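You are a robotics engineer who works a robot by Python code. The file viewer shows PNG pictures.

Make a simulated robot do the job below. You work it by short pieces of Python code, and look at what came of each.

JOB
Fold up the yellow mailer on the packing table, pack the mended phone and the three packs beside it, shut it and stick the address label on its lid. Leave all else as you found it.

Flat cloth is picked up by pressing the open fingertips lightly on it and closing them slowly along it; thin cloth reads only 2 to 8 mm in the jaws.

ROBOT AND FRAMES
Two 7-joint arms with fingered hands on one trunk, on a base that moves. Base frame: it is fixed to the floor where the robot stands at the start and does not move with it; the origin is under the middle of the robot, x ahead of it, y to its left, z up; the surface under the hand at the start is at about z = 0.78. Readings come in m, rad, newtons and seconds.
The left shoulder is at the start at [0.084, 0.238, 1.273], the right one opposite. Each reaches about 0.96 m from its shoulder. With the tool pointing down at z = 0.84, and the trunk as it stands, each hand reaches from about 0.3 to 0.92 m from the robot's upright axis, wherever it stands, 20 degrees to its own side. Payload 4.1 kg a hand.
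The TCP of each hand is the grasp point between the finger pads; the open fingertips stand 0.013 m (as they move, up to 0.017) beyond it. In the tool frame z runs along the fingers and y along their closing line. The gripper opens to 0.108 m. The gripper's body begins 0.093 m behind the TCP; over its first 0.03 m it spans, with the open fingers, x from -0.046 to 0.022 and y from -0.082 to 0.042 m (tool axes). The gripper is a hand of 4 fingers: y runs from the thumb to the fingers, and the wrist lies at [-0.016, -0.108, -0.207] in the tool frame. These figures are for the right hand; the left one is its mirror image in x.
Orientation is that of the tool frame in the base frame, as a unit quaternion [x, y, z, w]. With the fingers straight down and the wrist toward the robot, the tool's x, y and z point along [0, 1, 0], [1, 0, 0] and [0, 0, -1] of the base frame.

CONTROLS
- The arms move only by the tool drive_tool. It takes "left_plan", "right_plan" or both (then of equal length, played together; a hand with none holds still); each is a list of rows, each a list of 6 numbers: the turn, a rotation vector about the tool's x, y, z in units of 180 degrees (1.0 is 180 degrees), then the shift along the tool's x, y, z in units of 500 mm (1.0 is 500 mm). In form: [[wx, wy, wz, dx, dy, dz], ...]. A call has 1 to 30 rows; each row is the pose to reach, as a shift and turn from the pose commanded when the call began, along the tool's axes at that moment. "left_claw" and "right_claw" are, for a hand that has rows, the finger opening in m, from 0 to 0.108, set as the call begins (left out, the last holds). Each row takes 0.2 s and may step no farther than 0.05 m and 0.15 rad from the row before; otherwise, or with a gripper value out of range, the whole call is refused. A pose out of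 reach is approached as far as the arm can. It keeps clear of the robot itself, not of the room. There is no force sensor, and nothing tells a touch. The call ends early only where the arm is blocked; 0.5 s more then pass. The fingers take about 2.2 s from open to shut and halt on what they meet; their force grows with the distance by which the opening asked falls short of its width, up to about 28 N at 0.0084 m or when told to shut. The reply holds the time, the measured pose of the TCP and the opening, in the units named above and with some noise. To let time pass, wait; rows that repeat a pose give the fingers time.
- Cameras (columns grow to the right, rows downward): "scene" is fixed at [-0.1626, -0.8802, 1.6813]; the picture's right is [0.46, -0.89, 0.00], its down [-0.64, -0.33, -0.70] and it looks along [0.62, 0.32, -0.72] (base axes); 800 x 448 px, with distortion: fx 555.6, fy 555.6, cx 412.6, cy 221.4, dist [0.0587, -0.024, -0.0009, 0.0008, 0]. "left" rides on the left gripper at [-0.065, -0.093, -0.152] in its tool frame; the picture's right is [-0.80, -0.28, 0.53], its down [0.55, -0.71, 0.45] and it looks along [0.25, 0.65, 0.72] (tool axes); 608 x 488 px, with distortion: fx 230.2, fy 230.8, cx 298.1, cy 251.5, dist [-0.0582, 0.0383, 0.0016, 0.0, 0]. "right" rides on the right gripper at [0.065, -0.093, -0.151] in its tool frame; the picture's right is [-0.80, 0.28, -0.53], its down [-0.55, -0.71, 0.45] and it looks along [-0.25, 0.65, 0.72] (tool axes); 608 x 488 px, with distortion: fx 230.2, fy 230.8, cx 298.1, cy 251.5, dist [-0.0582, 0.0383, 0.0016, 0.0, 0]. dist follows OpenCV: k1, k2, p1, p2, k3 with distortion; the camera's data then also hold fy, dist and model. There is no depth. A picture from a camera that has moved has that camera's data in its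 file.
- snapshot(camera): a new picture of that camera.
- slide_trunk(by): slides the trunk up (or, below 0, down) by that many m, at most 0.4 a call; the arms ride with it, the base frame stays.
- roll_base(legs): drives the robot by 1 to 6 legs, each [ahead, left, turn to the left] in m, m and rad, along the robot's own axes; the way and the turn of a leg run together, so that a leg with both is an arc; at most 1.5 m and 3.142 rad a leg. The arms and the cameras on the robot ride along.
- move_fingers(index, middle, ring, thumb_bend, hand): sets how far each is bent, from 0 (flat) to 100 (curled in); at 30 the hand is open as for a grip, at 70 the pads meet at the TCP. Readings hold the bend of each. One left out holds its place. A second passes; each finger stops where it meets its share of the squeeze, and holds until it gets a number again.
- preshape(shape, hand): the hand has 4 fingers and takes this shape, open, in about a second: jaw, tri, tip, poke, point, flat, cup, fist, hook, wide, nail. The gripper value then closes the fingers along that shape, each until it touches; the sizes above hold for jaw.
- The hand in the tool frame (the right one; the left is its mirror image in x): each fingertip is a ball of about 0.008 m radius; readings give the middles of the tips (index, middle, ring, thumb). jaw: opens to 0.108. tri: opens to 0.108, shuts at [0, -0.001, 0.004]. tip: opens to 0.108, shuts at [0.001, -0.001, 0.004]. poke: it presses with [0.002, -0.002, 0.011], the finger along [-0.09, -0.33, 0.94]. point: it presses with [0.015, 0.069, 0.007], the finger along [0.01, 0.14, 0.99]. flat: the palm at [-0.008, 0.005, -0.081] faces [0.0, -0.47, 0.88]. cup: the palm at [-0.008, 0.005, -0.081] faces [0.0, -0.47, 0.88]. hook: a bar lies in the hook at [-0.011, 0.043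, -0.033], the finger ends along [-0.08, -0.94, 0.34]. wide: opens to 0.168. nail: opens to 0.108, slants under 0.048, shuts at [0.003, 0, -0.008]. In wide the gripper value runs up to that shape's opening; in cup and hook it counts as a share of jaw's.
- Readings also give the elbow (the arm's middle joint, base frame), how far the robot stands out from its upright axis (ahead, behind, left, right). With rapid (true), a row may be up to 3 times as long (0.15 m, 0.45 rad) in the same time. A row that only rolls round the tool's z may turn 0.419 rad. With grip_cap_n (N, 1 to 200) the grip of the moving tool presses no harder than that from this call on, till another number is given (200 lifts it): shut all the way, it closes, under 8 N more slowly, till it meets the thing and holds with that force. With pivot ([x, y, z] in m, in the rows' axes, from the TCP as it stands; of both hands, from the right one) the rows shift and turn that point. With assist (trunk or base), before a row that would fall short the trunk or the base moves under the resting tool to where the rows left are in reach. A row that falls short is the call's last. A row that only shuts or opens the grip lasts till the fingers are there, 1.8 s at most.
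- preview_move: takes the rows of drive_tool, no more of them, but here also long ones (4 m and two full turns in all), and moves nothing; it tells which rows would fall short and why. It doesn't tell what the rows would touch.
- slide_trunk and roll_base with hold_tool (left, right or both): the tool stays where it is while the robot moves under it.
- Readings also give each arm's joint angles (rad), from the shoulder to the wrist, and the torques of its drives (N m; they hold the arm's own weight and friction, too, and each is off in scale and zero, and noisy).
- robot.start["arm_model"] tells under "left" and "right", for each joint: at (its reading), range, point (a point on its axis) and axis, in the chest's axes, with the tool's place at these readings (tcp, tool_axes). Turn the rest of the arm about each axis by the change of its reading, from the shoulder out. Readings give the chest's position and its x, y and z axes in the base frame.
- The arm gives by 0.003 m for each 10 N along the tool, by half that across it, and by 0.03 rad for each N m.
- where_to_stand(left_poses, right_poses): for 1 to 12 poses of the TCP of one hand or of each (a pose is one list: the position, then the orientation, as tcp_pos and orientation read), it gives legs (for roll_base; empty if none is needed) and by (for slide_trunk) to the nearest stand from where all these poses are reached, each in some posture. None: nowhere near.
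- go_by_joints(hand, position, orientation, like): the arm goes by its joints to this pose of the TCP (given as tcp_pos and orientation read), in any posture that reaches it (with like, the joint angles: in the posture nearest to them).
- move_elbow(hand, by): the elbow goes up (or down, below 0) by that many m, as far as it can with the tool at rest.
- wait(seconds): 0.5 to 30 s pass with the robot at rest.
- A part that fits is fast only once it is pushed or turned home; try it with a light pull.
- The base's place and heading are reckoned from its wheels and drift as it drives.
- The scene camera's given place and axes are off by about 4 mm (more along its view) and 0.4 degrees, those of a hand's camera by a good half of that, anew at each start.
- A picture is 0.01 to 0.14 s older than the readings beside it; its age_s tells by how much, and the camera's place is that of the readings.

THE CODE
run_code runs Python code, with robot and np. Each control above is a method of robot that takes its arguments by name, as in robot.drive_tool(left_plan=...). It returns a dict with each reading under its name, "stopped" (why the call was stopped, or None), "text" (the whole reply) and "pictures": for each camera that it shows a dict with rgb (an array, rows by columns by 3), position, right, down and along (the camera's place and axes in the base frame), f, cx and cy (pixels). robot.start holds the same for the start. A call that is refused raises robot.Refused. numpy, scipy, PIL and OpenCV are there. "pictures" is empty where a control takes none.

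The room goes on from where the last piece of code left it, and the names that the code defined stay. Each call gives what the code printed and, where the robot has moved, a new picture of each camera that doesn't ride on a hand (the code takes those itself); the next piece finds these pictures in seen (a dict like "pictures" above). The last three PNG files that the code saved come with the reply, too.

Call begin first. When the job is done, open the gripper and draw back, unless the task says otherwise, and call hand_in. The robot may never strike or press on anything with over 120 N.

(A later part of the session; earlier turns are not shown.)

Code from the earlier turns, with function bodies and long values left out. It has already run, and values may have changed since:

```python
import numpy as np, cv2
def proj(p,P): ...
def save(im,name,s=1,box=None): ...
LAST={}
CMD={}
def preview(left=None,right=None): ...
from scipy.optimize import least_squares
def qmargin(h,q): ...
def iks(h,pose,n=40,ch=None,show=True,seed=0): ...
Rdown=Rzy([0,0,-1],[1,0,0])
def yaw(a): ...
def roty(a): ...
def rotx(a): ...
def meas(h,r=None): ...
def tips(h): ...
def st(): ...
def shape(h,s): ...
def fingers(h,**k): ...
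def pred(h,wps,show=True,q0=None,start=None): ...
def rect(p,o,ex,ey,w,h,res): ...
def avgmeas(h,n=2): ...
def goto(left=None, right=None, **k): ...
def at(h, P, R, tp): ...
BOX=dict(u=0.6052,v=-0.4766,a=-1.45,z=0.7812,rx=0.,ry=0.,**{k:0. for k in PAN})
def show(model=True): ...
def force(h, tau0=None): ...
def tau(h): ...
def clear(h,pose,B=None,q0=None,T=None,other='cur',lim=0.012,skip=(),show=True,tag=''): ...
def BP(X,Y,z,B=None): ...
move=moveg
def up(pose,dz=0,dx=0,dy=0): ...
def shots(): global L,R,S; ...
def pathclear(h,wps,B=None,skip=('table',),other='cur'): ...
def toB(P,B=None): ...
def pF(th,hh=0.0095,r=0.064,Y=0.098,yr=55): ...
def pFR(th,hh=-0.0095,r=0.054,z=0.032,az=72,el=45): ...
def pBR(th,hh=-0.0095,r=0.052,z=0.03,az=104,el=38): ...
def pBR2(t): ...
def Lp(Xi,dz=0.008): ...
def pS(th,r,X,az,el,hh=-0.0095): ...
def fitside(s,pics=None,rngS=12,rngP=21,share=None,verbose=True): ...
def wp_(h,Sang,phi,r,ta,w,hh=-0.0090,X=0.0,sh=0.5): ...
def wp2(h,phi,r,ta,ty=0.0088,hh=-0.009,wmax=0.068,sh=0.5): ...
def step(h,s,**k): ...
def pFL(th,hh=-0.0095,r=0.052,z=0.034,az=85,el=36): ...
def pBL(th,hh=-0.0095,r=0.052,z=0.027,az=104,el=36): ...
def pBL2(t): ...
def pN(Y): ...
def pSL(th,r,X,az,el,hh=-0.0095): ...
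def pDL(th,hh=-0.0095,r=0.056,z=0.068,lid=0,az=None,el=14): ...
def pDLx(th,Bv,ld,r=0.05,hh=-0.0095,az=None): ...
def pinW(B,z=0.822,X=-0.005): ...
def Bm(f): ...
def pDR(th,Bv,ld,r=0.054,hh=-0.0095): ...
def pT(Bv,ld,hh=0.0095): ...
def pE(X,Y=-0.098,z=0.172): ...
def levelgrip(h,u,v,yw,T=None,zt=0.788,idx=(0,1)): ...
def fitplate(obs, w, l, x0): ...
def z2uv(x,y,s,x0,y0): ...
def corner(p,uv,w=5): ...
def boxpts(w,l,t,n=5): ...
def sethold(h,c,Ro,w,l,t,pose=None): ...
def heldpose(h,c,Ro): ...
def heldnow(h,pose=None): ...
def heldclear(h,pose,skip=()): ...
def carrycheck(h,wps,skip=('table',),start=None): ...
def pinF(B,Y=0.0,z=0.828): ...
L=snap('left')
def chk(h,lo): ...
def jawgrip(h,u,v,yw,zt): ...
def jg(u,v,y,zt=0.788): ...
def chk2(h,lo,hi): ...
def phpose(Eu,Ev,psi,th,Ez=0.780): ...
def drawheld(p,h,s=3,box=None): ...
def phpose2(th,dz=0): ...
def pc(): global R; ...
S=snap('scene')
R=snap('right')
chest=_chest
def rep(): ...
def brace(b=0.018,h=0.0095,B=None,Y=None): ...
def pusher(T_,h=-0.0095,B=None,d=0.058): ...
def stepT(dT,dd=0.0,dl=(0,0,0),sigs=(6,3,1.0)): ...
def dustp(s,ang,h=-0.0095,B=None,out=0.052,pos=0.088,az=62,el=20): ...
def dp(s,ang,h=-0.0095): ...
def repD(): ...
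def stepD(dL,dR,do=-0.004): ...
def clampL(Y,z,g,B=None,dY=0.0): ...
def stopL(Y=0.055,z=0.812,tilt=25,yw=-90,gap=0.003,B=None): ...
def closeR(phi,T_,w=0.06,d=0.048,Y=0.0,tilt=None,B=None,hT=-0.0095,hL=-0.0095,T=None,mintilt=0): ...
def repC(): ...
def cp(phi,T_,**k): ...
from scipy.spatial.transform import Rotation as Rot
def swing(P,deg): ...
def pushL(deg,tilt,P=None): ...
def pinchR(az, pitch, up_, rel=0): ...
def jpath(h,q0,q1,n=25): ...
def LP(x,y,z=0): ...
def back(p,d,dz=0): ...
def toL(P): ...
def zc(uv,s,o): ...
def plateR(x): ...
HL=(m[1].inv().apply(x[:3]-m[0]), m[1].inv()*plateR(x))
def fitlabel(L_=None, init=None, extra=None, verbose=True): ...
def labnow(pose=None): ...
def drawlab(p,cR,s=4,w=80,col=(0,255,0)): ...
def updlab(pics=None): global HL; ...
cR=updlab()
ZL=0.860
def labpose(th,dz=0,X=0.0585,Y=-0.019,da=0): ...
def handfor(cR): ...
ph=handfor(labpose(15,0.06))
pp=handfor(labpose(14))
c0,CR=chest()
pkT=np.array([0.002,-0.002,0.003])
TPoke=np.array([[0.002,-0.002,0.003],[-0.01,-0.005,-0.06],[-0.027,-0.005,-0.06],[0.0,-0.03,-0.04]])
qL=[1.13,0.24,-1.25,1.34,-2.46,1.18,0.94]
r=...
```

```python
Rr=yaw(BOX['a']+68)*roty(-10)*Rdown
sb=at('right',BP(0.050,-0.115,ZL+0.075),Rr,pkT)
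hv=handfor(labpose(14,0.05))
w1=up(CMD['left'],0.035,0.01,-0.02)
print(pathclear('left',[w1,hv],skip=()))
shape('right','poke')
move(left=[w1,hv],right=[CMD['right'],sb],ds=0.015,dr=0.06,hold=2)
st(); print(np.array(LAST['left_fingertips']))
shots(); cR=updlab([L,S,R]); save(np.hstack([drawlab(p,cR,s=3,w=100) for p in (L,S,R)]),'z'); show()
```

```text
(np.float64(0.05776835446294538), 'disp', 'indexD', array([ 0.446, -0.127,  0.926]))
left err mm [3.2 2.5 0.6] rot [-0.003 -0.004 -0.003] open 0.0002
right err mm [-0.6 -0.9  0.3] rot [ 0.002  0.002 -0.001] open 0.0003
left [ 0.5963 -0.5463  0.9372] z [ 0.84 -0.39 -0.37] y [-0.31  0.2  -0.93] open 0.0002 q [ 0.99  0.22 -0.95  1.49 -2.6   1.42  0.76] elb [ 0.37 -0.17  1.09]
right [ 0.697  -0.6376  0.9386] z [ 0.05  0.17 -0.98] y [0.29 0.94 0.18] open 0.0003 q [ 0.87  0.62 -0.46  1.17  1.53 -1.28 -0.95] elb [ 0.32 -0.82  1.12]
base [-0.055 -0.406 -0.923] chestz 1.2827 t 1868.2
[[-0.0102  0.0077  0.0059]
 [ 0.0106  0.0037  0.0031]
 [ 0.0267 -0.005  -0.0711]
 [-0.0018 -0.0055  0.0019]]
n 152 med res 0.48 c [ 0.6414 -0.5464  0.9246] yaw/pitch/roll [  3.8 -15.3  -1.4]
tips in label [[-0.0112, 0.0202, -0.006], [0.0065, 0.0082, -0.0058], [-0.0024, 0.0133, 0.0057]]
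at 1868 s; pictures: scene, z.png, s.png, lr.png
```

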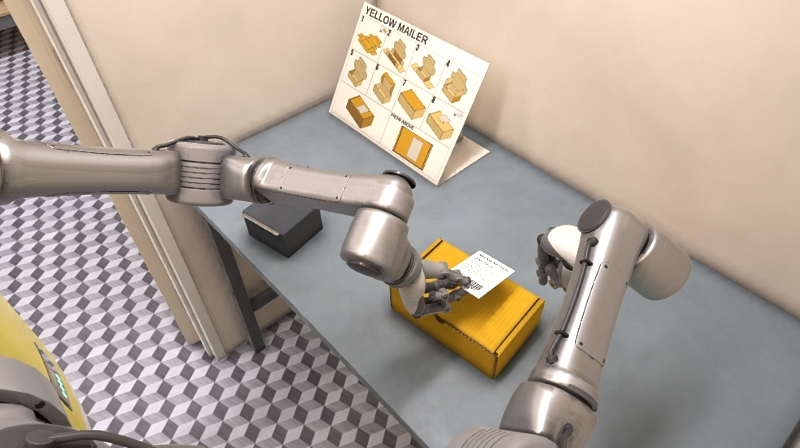

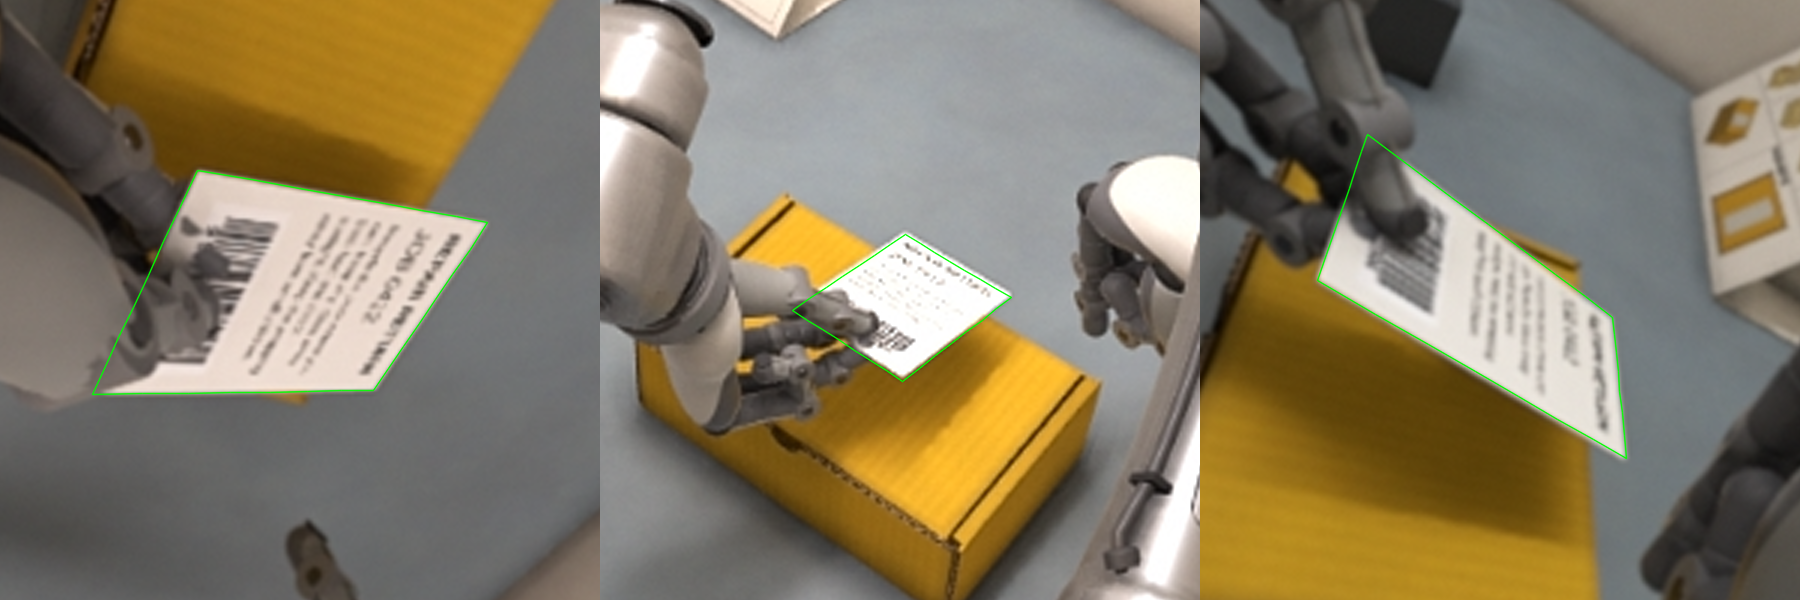

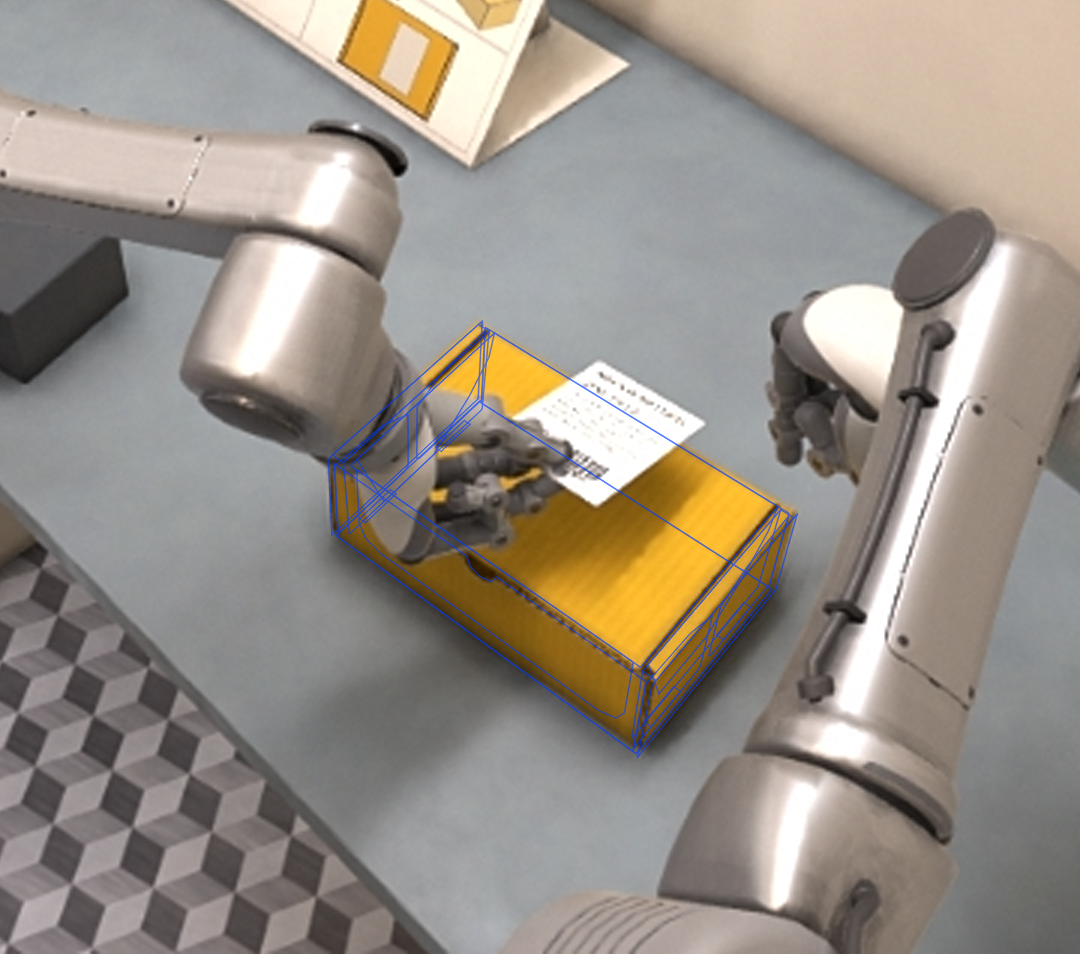

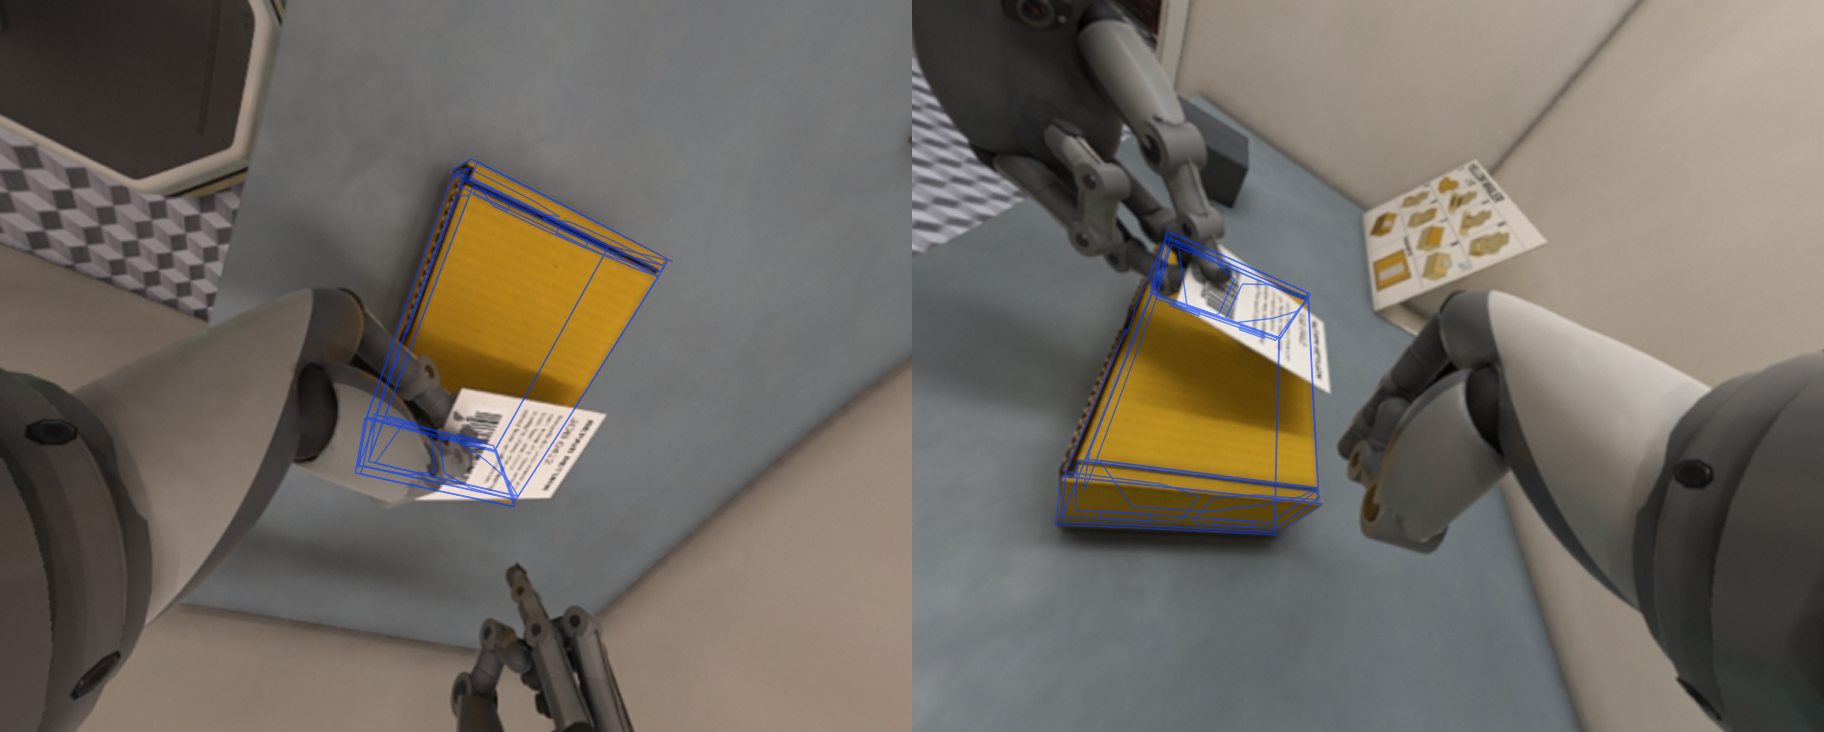

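```python
def lidview(p,z=0.860,res=0.0005,lab=None):
    ex=yaw(BOX['a']).apply([0,-1,0]); ey=yaw(BOX['a']).apply([-1,0,0])
    im=np.ascontiguousarray(rect(p,BP(0.10,0.14,z),ex,ey,0.28,0.20,res))
    def px(X,Y): return (int(round((0.14-Y)/res)),int(round((0.10-X)/res)))
    cv2.rectangle(im,px(0.076,0.1205),px(-0.0775,-0.1205),(0,0,255),1)
    cv2.rectangle(im,px(0.0573+0.001,-0.019+0.0383),px(-0.0573+0.001,-0.019-0.0383),(0,160,0),1)
    return im
save(np.hstack([lidview(p) for p in (L,S,R)]),'z')
print(np.array(LAST['right_fingertips']))
```

```text
[[ 0.0016  0.0006  0.0026]
 [-0.0105 -0.0042 -0.0499]
 [-0.0269 -0.0083 -0.0597]
 [ 0.0058 -0.003  -0.0436]]
at 1868 s; pictures: z.png
```

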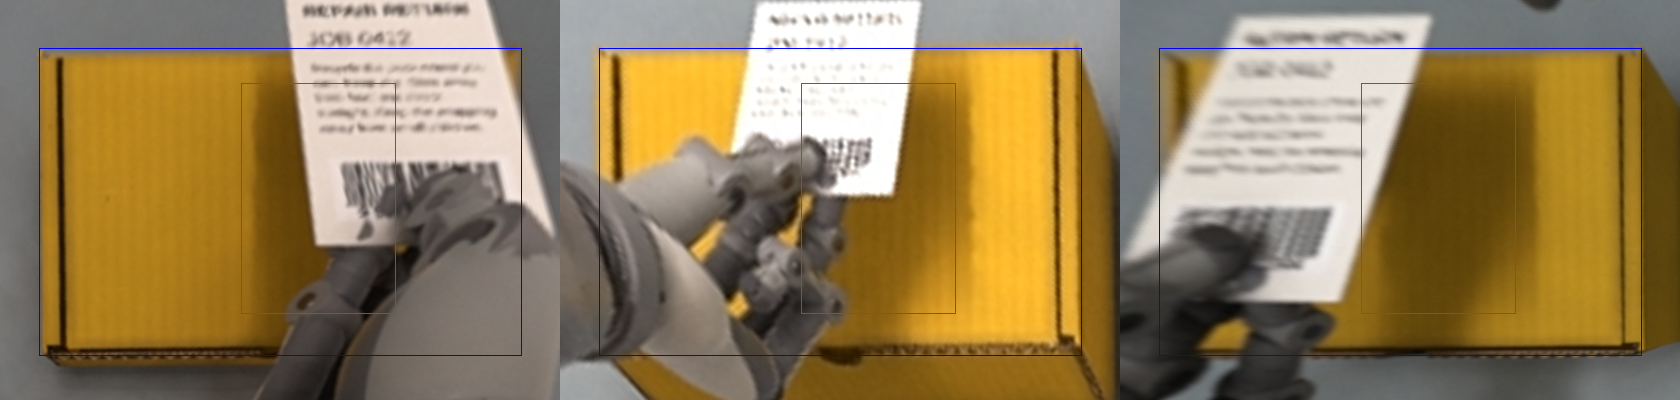

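```python
BOX.update(a=4.95,u=0.6355)
def servo(cR_target,n=1,ds=0.005):
    # correct the command by the error between measured label pose and the target
    m=avgmeas('left') if n else meas('left'); want=handfor(cR_target)
    dR=want[1]*m[1].inv(); new=(CMD['left'][0]+want[0]-m[0],dR*CMD['left'][1])
    move(left=[new],ds=ds,dr=0.03,hold=2,quiet=True)
tgt=labpose(13.5,0.005,X=0.0578)
servo(tgt)
shots(); cR=updlab([L,S,R]); save(np.hstack([drawlab(p,cR,s=3,w=100) for p in (L,S,R)]),'z')
def labcorn(cR): return toB(cR[0]+cR[1].apply(np.array([[-1,1,0],[1,1,0],[1,-1,0],[-1,-1,0]])*[0.0383,0.0573,0]))+[0,0,BOX['z']]
print(labcorn(cR)); save(np.hstack([lidview(p) for p in (L,S,R)]),'z1')
```

```text
n 151 med res 0.48 c [ 0.6398 -0.5445  0.8774] yaw/pitch/roll [  5.  -13.3  -0.3]
tips in label [[-0.0108, 0.0179, -0.005], [0.0069, 0.006, -0.0049], [-0.002, 0.0111, 0.0067]]
[[ 0.0585  0.0206  0.864 ]
 [ 0.0586 -0.056   0.8643]
 [-0.0529 -0.0561  0.8908]
 [-0.053   0.0205  0.8904]]
at 1872 s; pictures: scene, z.png, z1.png
```

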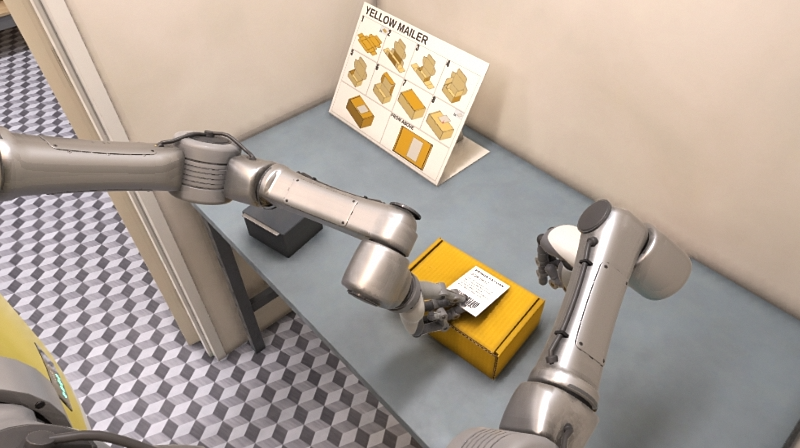

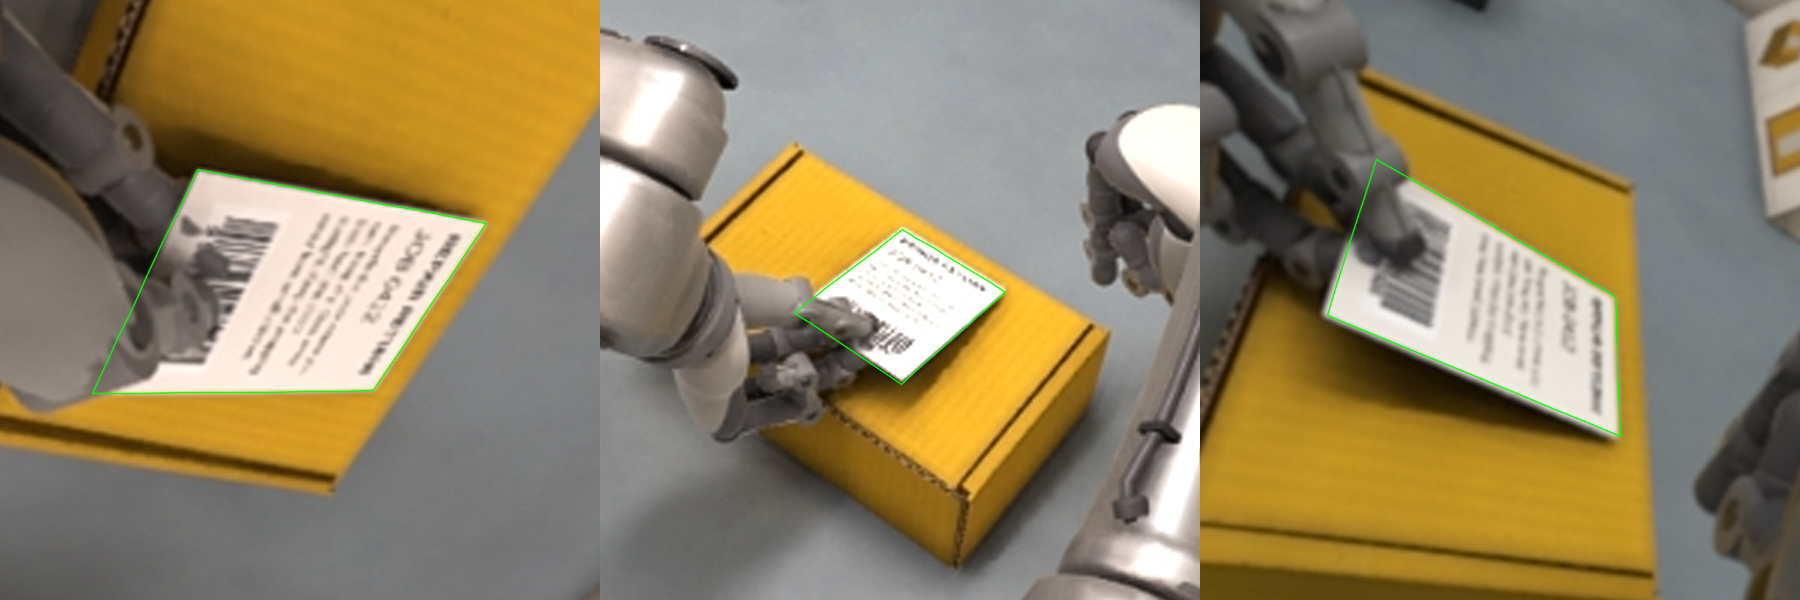

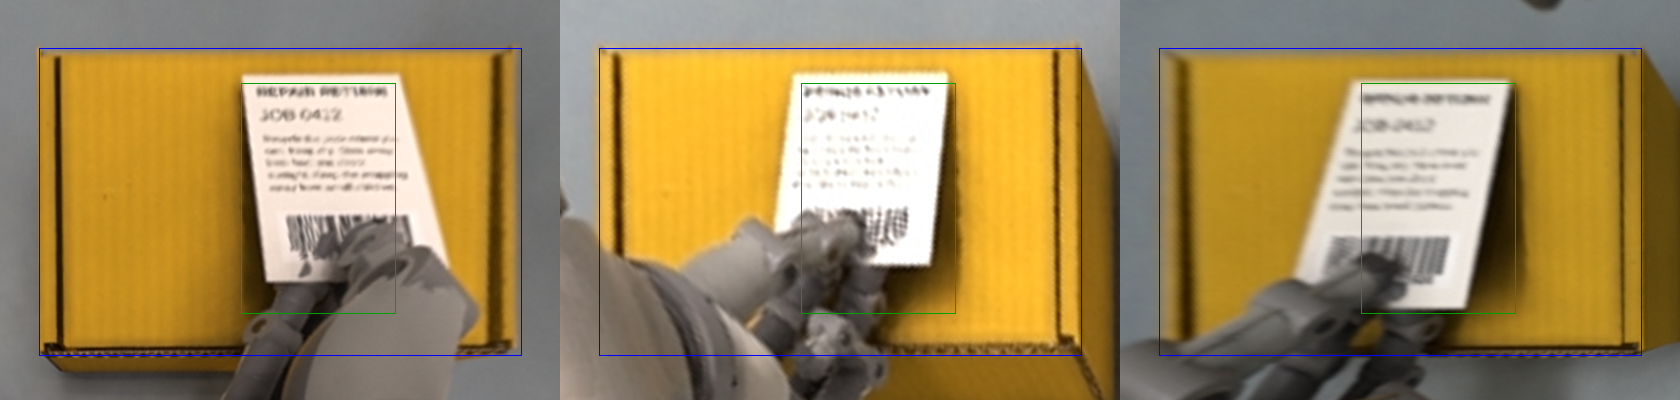

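```python
dl=yaw(BOX['a']).apply([-0.001,-0.001,-0.0045])
pkT=np.array([0.0016,0.0006,0.0026])
def pinp(X,Y,z): return at('right',BP(X,Y,z),Rr,pkT)
pa=pinp(0.0515,-0.019,0.880)
w=[pinp(0.0515,-0.035,0.905),pa]
print(pathclear('right',w))
move(left=[(CMD['left'][0]+dl,CMD['left'][1])],ds=0.002,hold=1,quiet=True)
goto(right=w,ds=0.012,dr=0.05)
shots(); cR=updlab([L,S,R]); save(np.hstack([drawlab(p,cR,s=3,w=100) for p in (L,S,R)]),'z')
print(labcorn(cR)); print('pin ball',toB(tips('right')[0])+[0,0,BOX['z']]); save(np.hstack([lidview(p) for p in (L,S,R)]),'z1')
```

```text
(np.float64(0.011614488559382158), 'lid', 'indexD', array([ 0.69 , -0.543,  0.882]))
right err mm [-0.1  0.6 -1.8] rot [ 0.002 -0.    -0.002] open 0.0003
n 103 med res 0.46 c [ 0.6384 -0.5445  0.8749] yaw/pitch/roll [  6.  -12.8  -1.1]
tips in label [[-0.0104, 0.0199, -0.0064], [0.0071, 0.0075, -0.0053], [0.0, 0.0125, 0.0059]]
[[ 0.0564  0.0216  0.8615]
 [ 0.0582 -0.0549  0.863 ]
 [-0.0536 -0.057   0.8884]
 [-0.0553  0.0196  0.8869]]
pin ball [ 0.0514 -0.0184  0.8782]
at 1878 s; pictures: scene, z.png, z1.png
```

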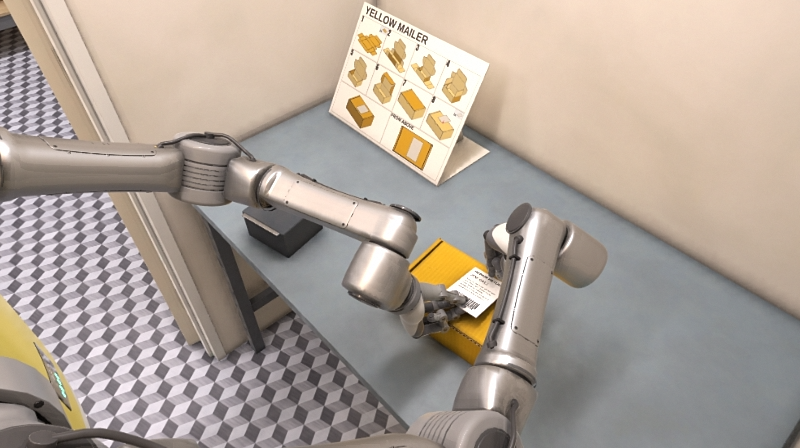

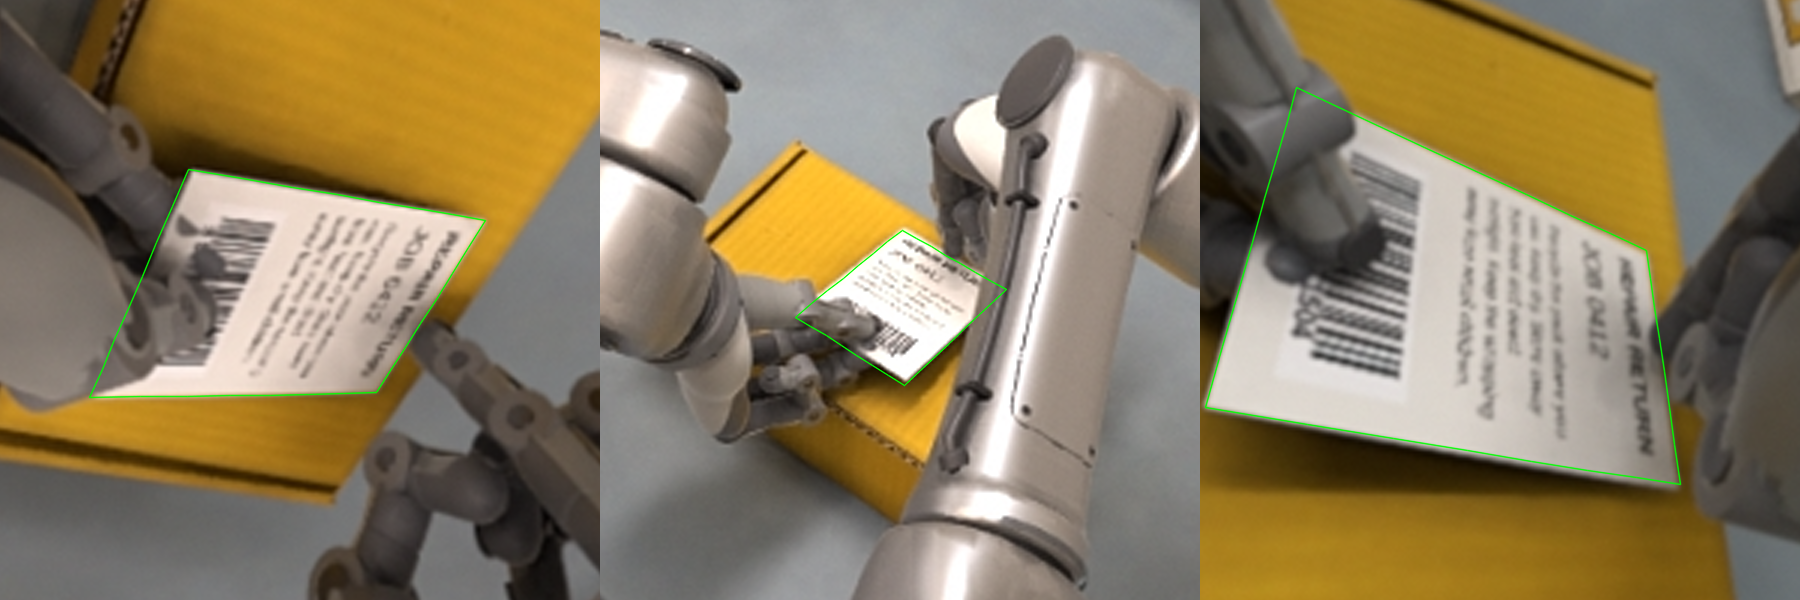

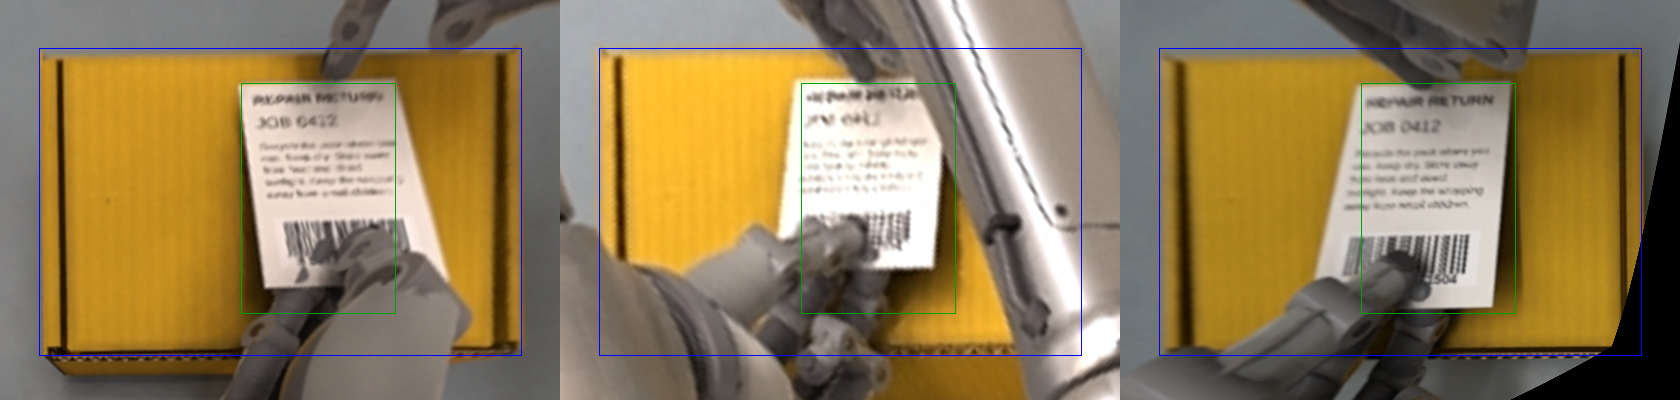

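```python
tr=tau('right')
dl=yaw(BOX['a']).apply([-0.0015,0,-0.0095])
move(right=[(CMD['right'][0]+dl,CMD['right'][1])],ds=0.002,hold=3,quiet=True)
print(force('right',tr),LAST['right_fingertips'][0],LAST['left_bend'],LAST['right_bend'])
shots(); cR=updlab([L,S,R]); save(np.hstack([drawlab(p,cR,s=3,w=100) for p in (L,S,R)]),'z')
print(labcorn(cR)); print('pin ball',toB(tips('right')[0])+[0,0,BOX['z']]); save(np.hstack([lidview(p) for p in (L,S,R)]),'z1')
```

```text
[1.6443 0.1518 3.819 ] [0.0017, 0.0013, 0.0034] [66.0, 71.0, 100.0, 71.0] [70.0, 93.0, 95.0, 100.0]
n 95 med res 0.75 c [ 0.6392 -0.5449  0.8737] yaw/pitch/roll [  6.  -13.4  -0.4]
tips in label [[-0.0107, 0.0189, -0.006], [0.0067, 0.0064, -0.0048], [-0.0005, 0.0114, 0.0064]]
[[ 0.0571  0.0212  0.8602]
 [ 0.0586 -0.0554  0.8607]
 [-0.0528 -0.0574  0.8873]
 [-0.0544  0.0191  0.8867]]
pin ball [ 0.0498 -0.0186  0.8695]
at 1880 s; pictures: scene, z.png, z1.png
```

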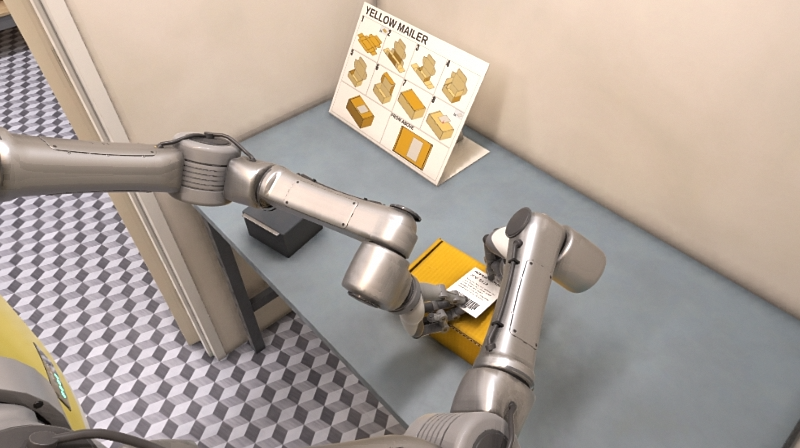

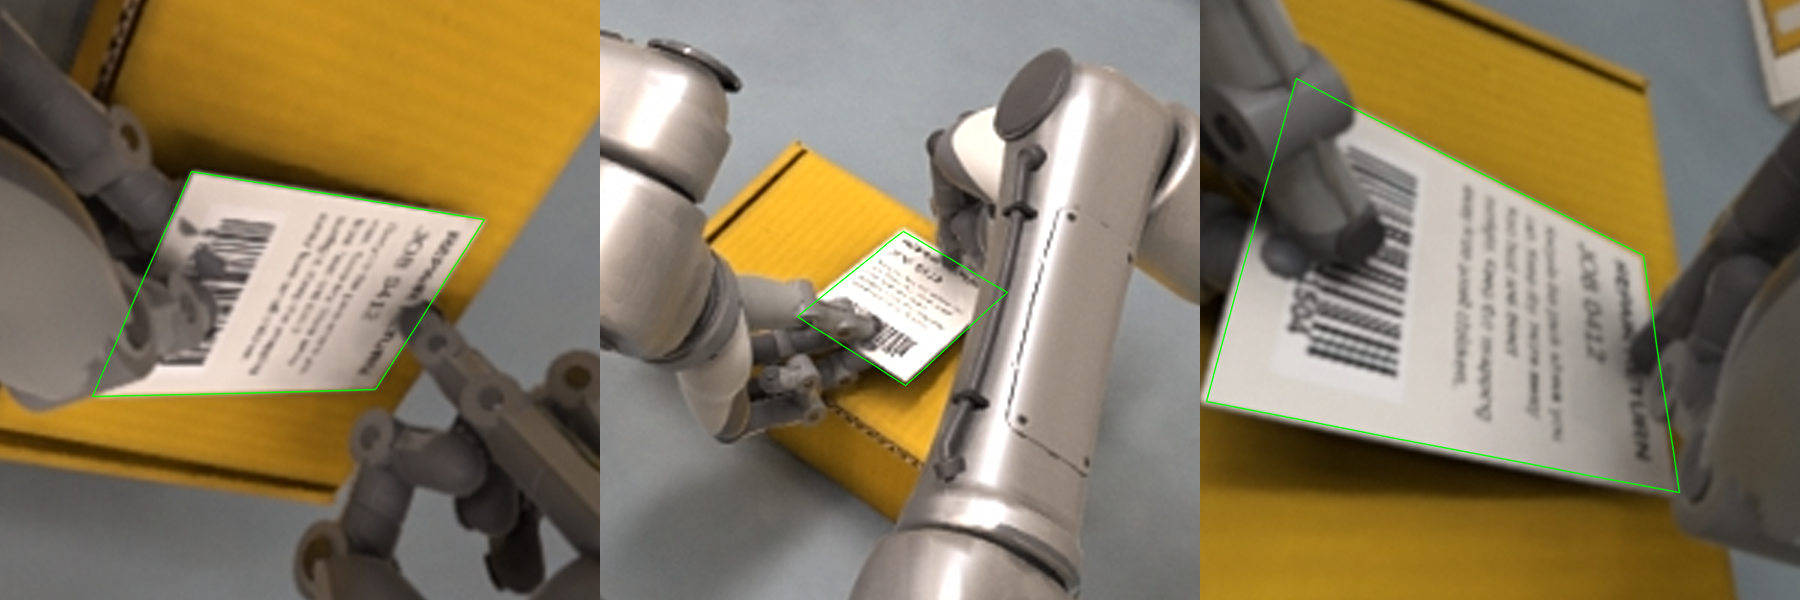

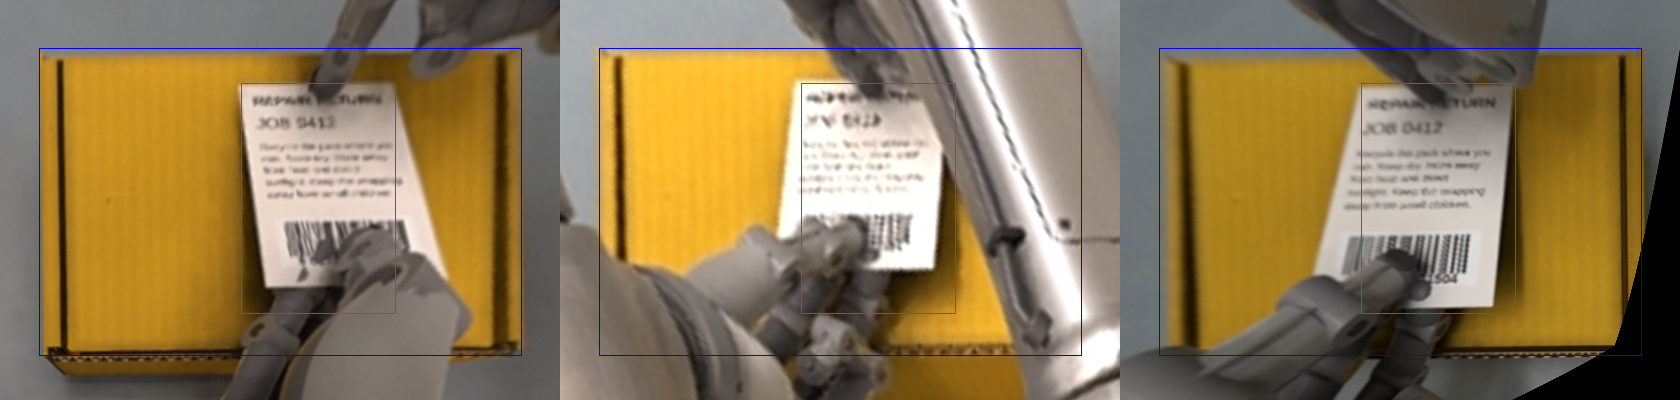

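```python
fingers('left',thumb_bend=58)
print(LAST['left_bend'],np.array(LAST['left_fingertips']),force('right',tr))
shots(); cR=updlab([L,S,R]); save(np.hstack([drawlab(p,cR,s=3,w=100) for p in (L,S,R)]),'z')
print(labcorn(cR)); print(toB(tips('left'))+[0,0,BOX['z']])
```

```text
[65.0, 71.0, 100.0, 58.0] [[-0.0109  0.0078  0.006 ]
 [ 0.0104  0.0025  0.0027]
 [ 0.0267 -0.005  -0.0711]
 [ 0.0017 -0.0241  0.003 ]] [1.2553 1.3888 4.8309]
n 94 med res 0.54 c [ 0.6388 -0.545   0.8754] yaw/pitch/roll [  5.8 -14.9  -0. ]
tips in label [[-0.0109, 0.02, -0.0091], [0.0071, 0.0071, -0.0081], [0.0065, 0.012, 0.0195]]
[[ 0.0566  0.0209  0.8607]
 [ 0.0577 -0.0557  0.8607]
 [-0.053  -0.0573  0.8902]
 [-0.0542  0.0193  0.8901]]
[[-0.0367 -0.0078  0.8762]
 [-0.0487 -0.026   0.8805]
 [-0.1156 -0.0093  0.9124]
 [-0.0369 -0.0252  0.9059]]
at 1881 s; pictures: scene, z.png
```

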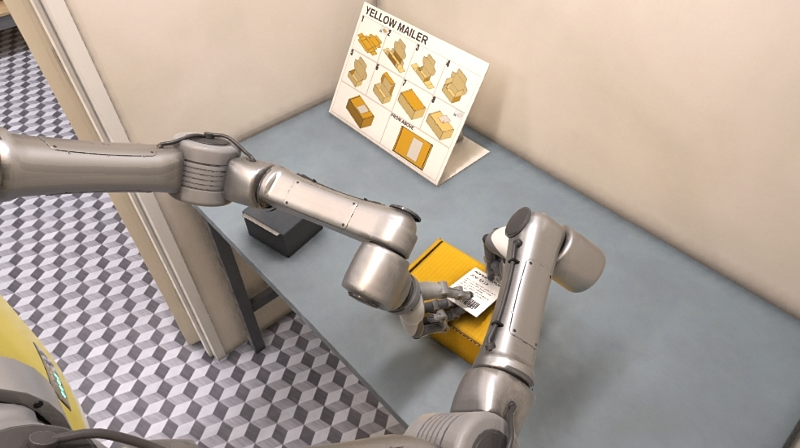

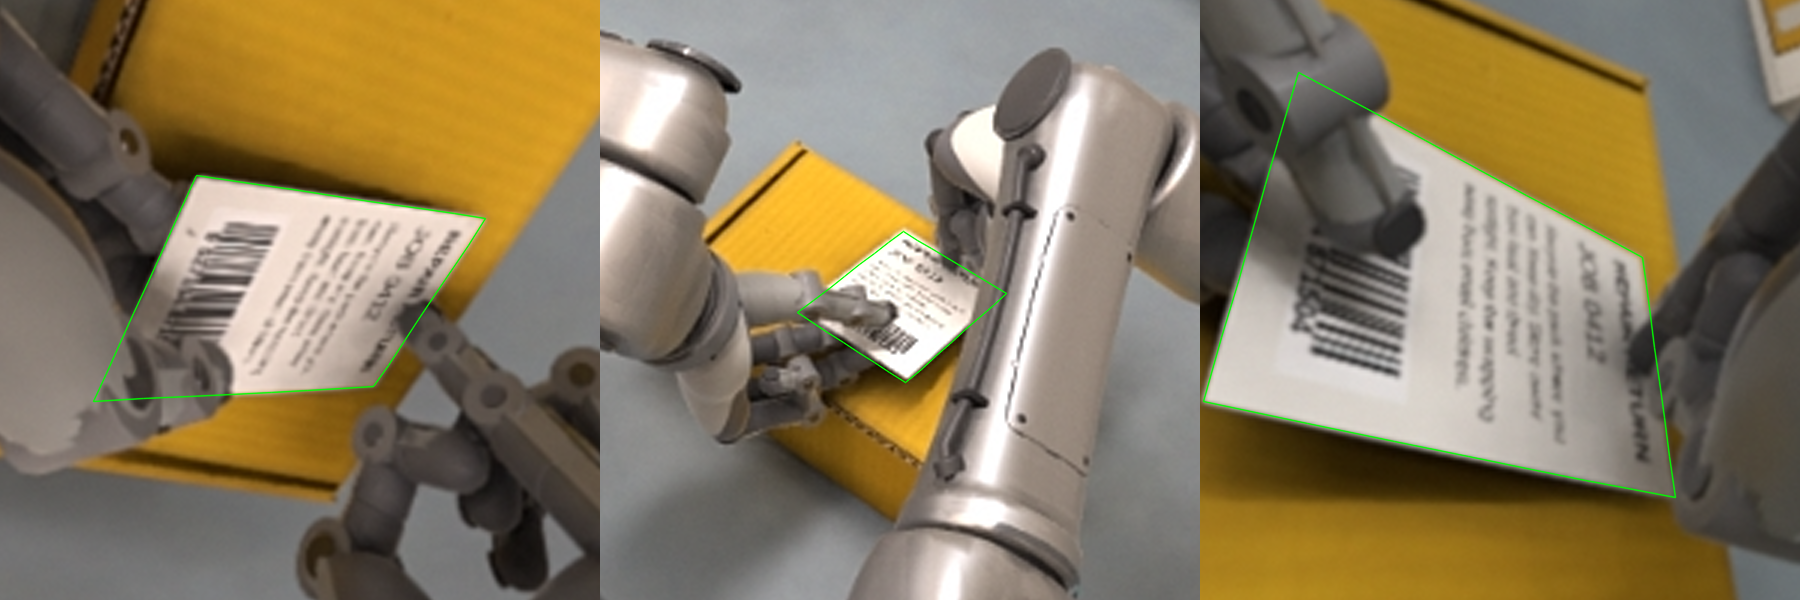

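```python
d1=yaw(BOX['a']).apply([-0.042,0,0.0])
move(left=[(CMD['left'][0]+d1,CMD['left'][1])],ds=0.003,hold=2,quiet=True)
print(force('right',tr),toB(tips('right')[0])+[0,0,BOX['z']])
shots(); flat=(BP(0.0005,-0.018,0.860),yaw(BOX['a']-89.2)); cR=fitlabel([L,S,R],flat)
save(np.hstack([drawlab(p,cR,s=3,w=100) for p in (L,S,R)]),'z')
print(labcorn(cR)); save(np.hstack([lidview(p) for p in (L,S,R)]),'z1')
```

```text
[-0.2479 -0.1092  0.4926] [ 0.0497 -0.0201  0.8684]
n 122 med res 0.64 c [ 0.6354 -0.5458  0.8571] yaw/pitch/roll [ 6.   1.6 -0.2]
[[ 0.0548  0.0207  0.8586]
 [ 0.0562 -0.0559  0.8588]
 [-0.0583 -0.058   0.8556]
 [-0.0597  0.0185  0.8554]]
at 1885 s; pictures: scene, z.png, z1.png
```

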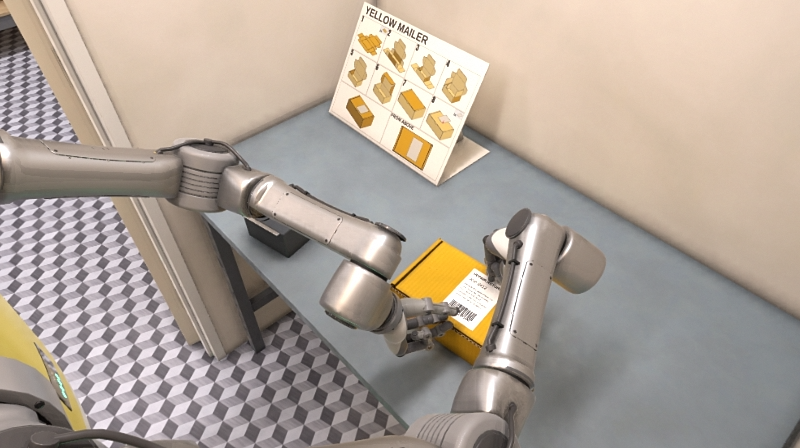

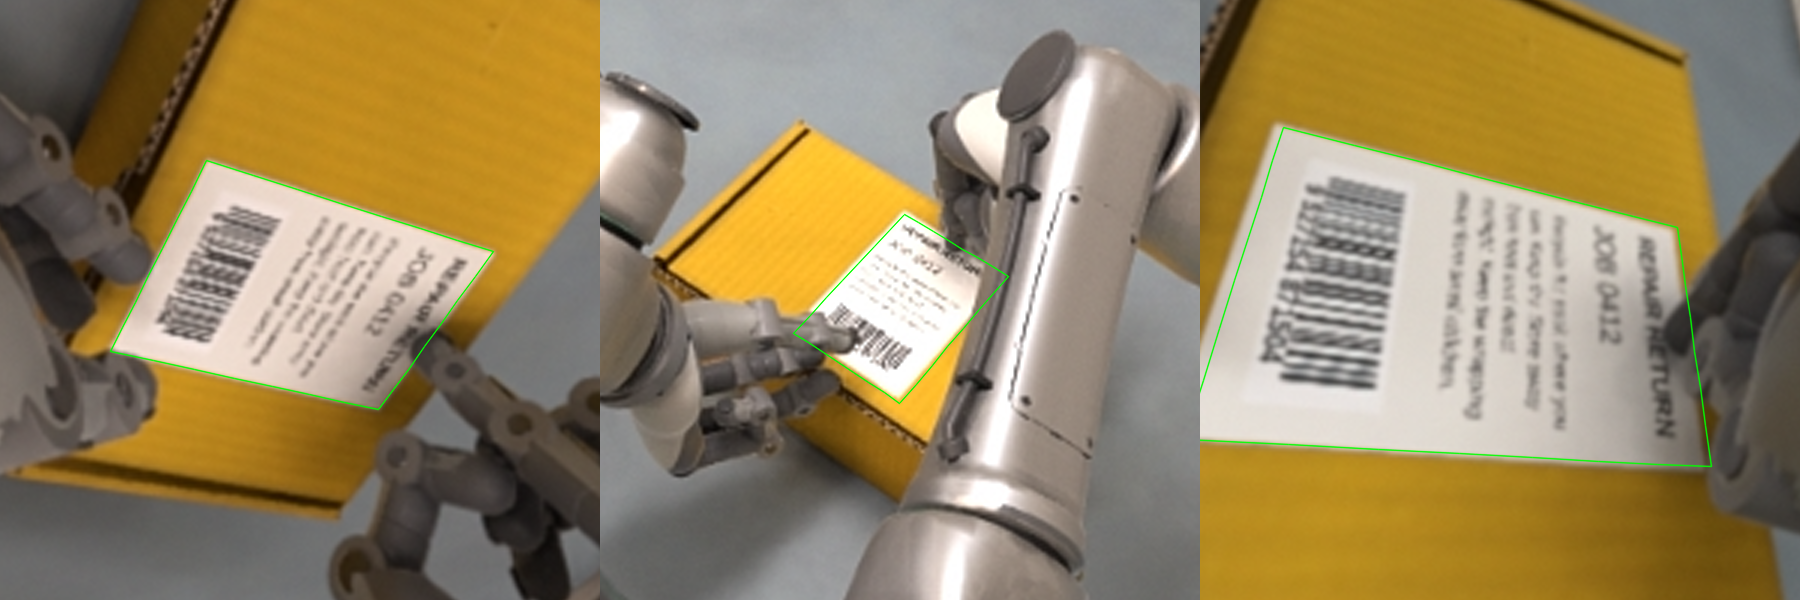

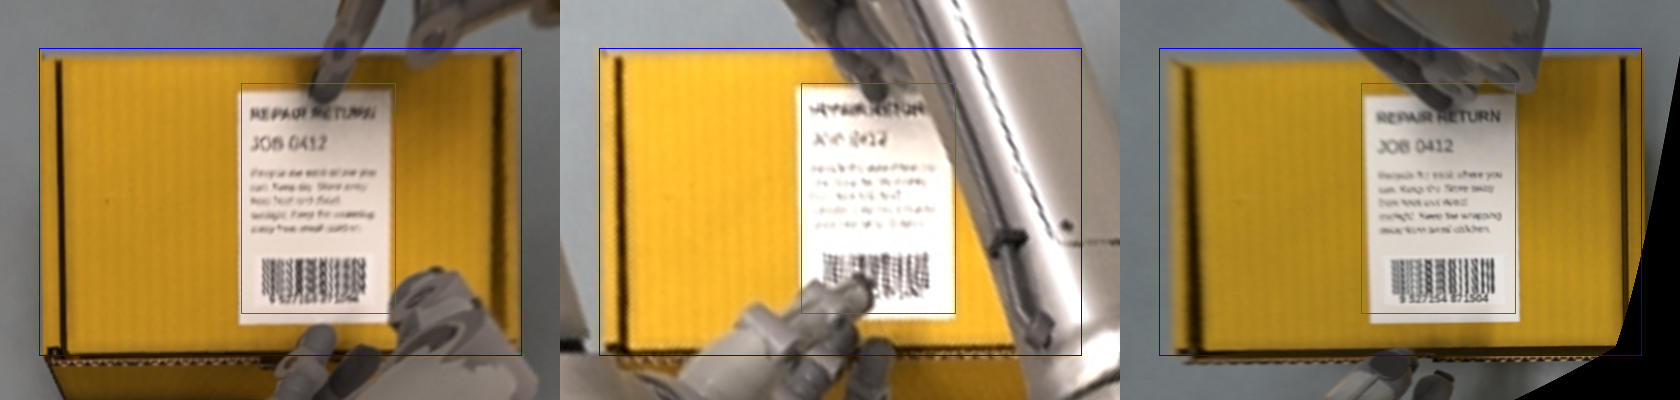

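```python
pl1=(CMD['left'][0]+yaw(BOX['a']).apply([-0.025,0.01,0.02]),CMD['left'][1]); pl2=(pl1[0]+[-0.01,0.08,0.05],pl1[1])
move(left=[pl1,pl2],ds=0.012,hold=1,quiet=True)
def lidz(X): return 0.8588+(X-0.0555)*(0.0033/0.1145)
def press(X,Y,depth=0.004,holdn=5,verbose=True):
    z=lidz(X)+0.0085
    m=meas('right'); hi=up(CMD['right'],max(0,z+0.012-tips('right')[0][2]))
    if hi[0][2]-CMD['right'][0][2]>0.002: move(right=[hi],ds=0.005,quiet=True)
    goto(right=[pinp(X,Y,z+0.006)],ds=0.012,dr=0.05,quiet=True)
    t0=tau('right'); zc_=tips('right')[0][2]; p0=CMD['right']
    move(right=[up(p0,(z-depth)-zc_)],ds=0.002,hold=holdn,quiet=True)
    if verbose: print('press',X,Y,'F',np.round(force('right',t0),1),'ball',np.round(toB(tips('right')[0])+[0,0,BOX['z']],4),'contact z %.4f'%z,LAST['right_fingertips'][0])
move(right=[up(CMD['right'],-0.004)],ds=0.002,hold=4,quiet=True); print(force('right',tr),toB(tips('right')[0])+[0,0,BOX['z']],LAST['right_fingertips'][0])
press(0.0,-0.019)
shots(); cR=fitlabel([L,S,R],cR); print(labcorn(cR)); show(model=False)
```

```text
[-1.8041 -0.6606  5.4476] [ 0.0496 -0.0194  0.868 ] [0.0018, 0.0003, 0.0032]
press 0.0 -0.019 F [ 1.3  1.1 10.6] ball [-0.0032 -0.0195  0.8657] contact z 0.8657 [0.0032, -0.0014, 0.0018]
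n 94 med res 0.68 c [ 0.6322 -0.5455  0.8598] yaw/pitch/roll [ 5.1  2.9 -3.4]
[[ 0.0524  0.0202  0.8605]
 [ 0.0523 -0.0562  0.865 ]
 [-0.0621 -0.0565  0.8592]
 [-0.0621  0.02    0.8546]]
at 1896 s; pictures: scene, s.png, lr.png
```

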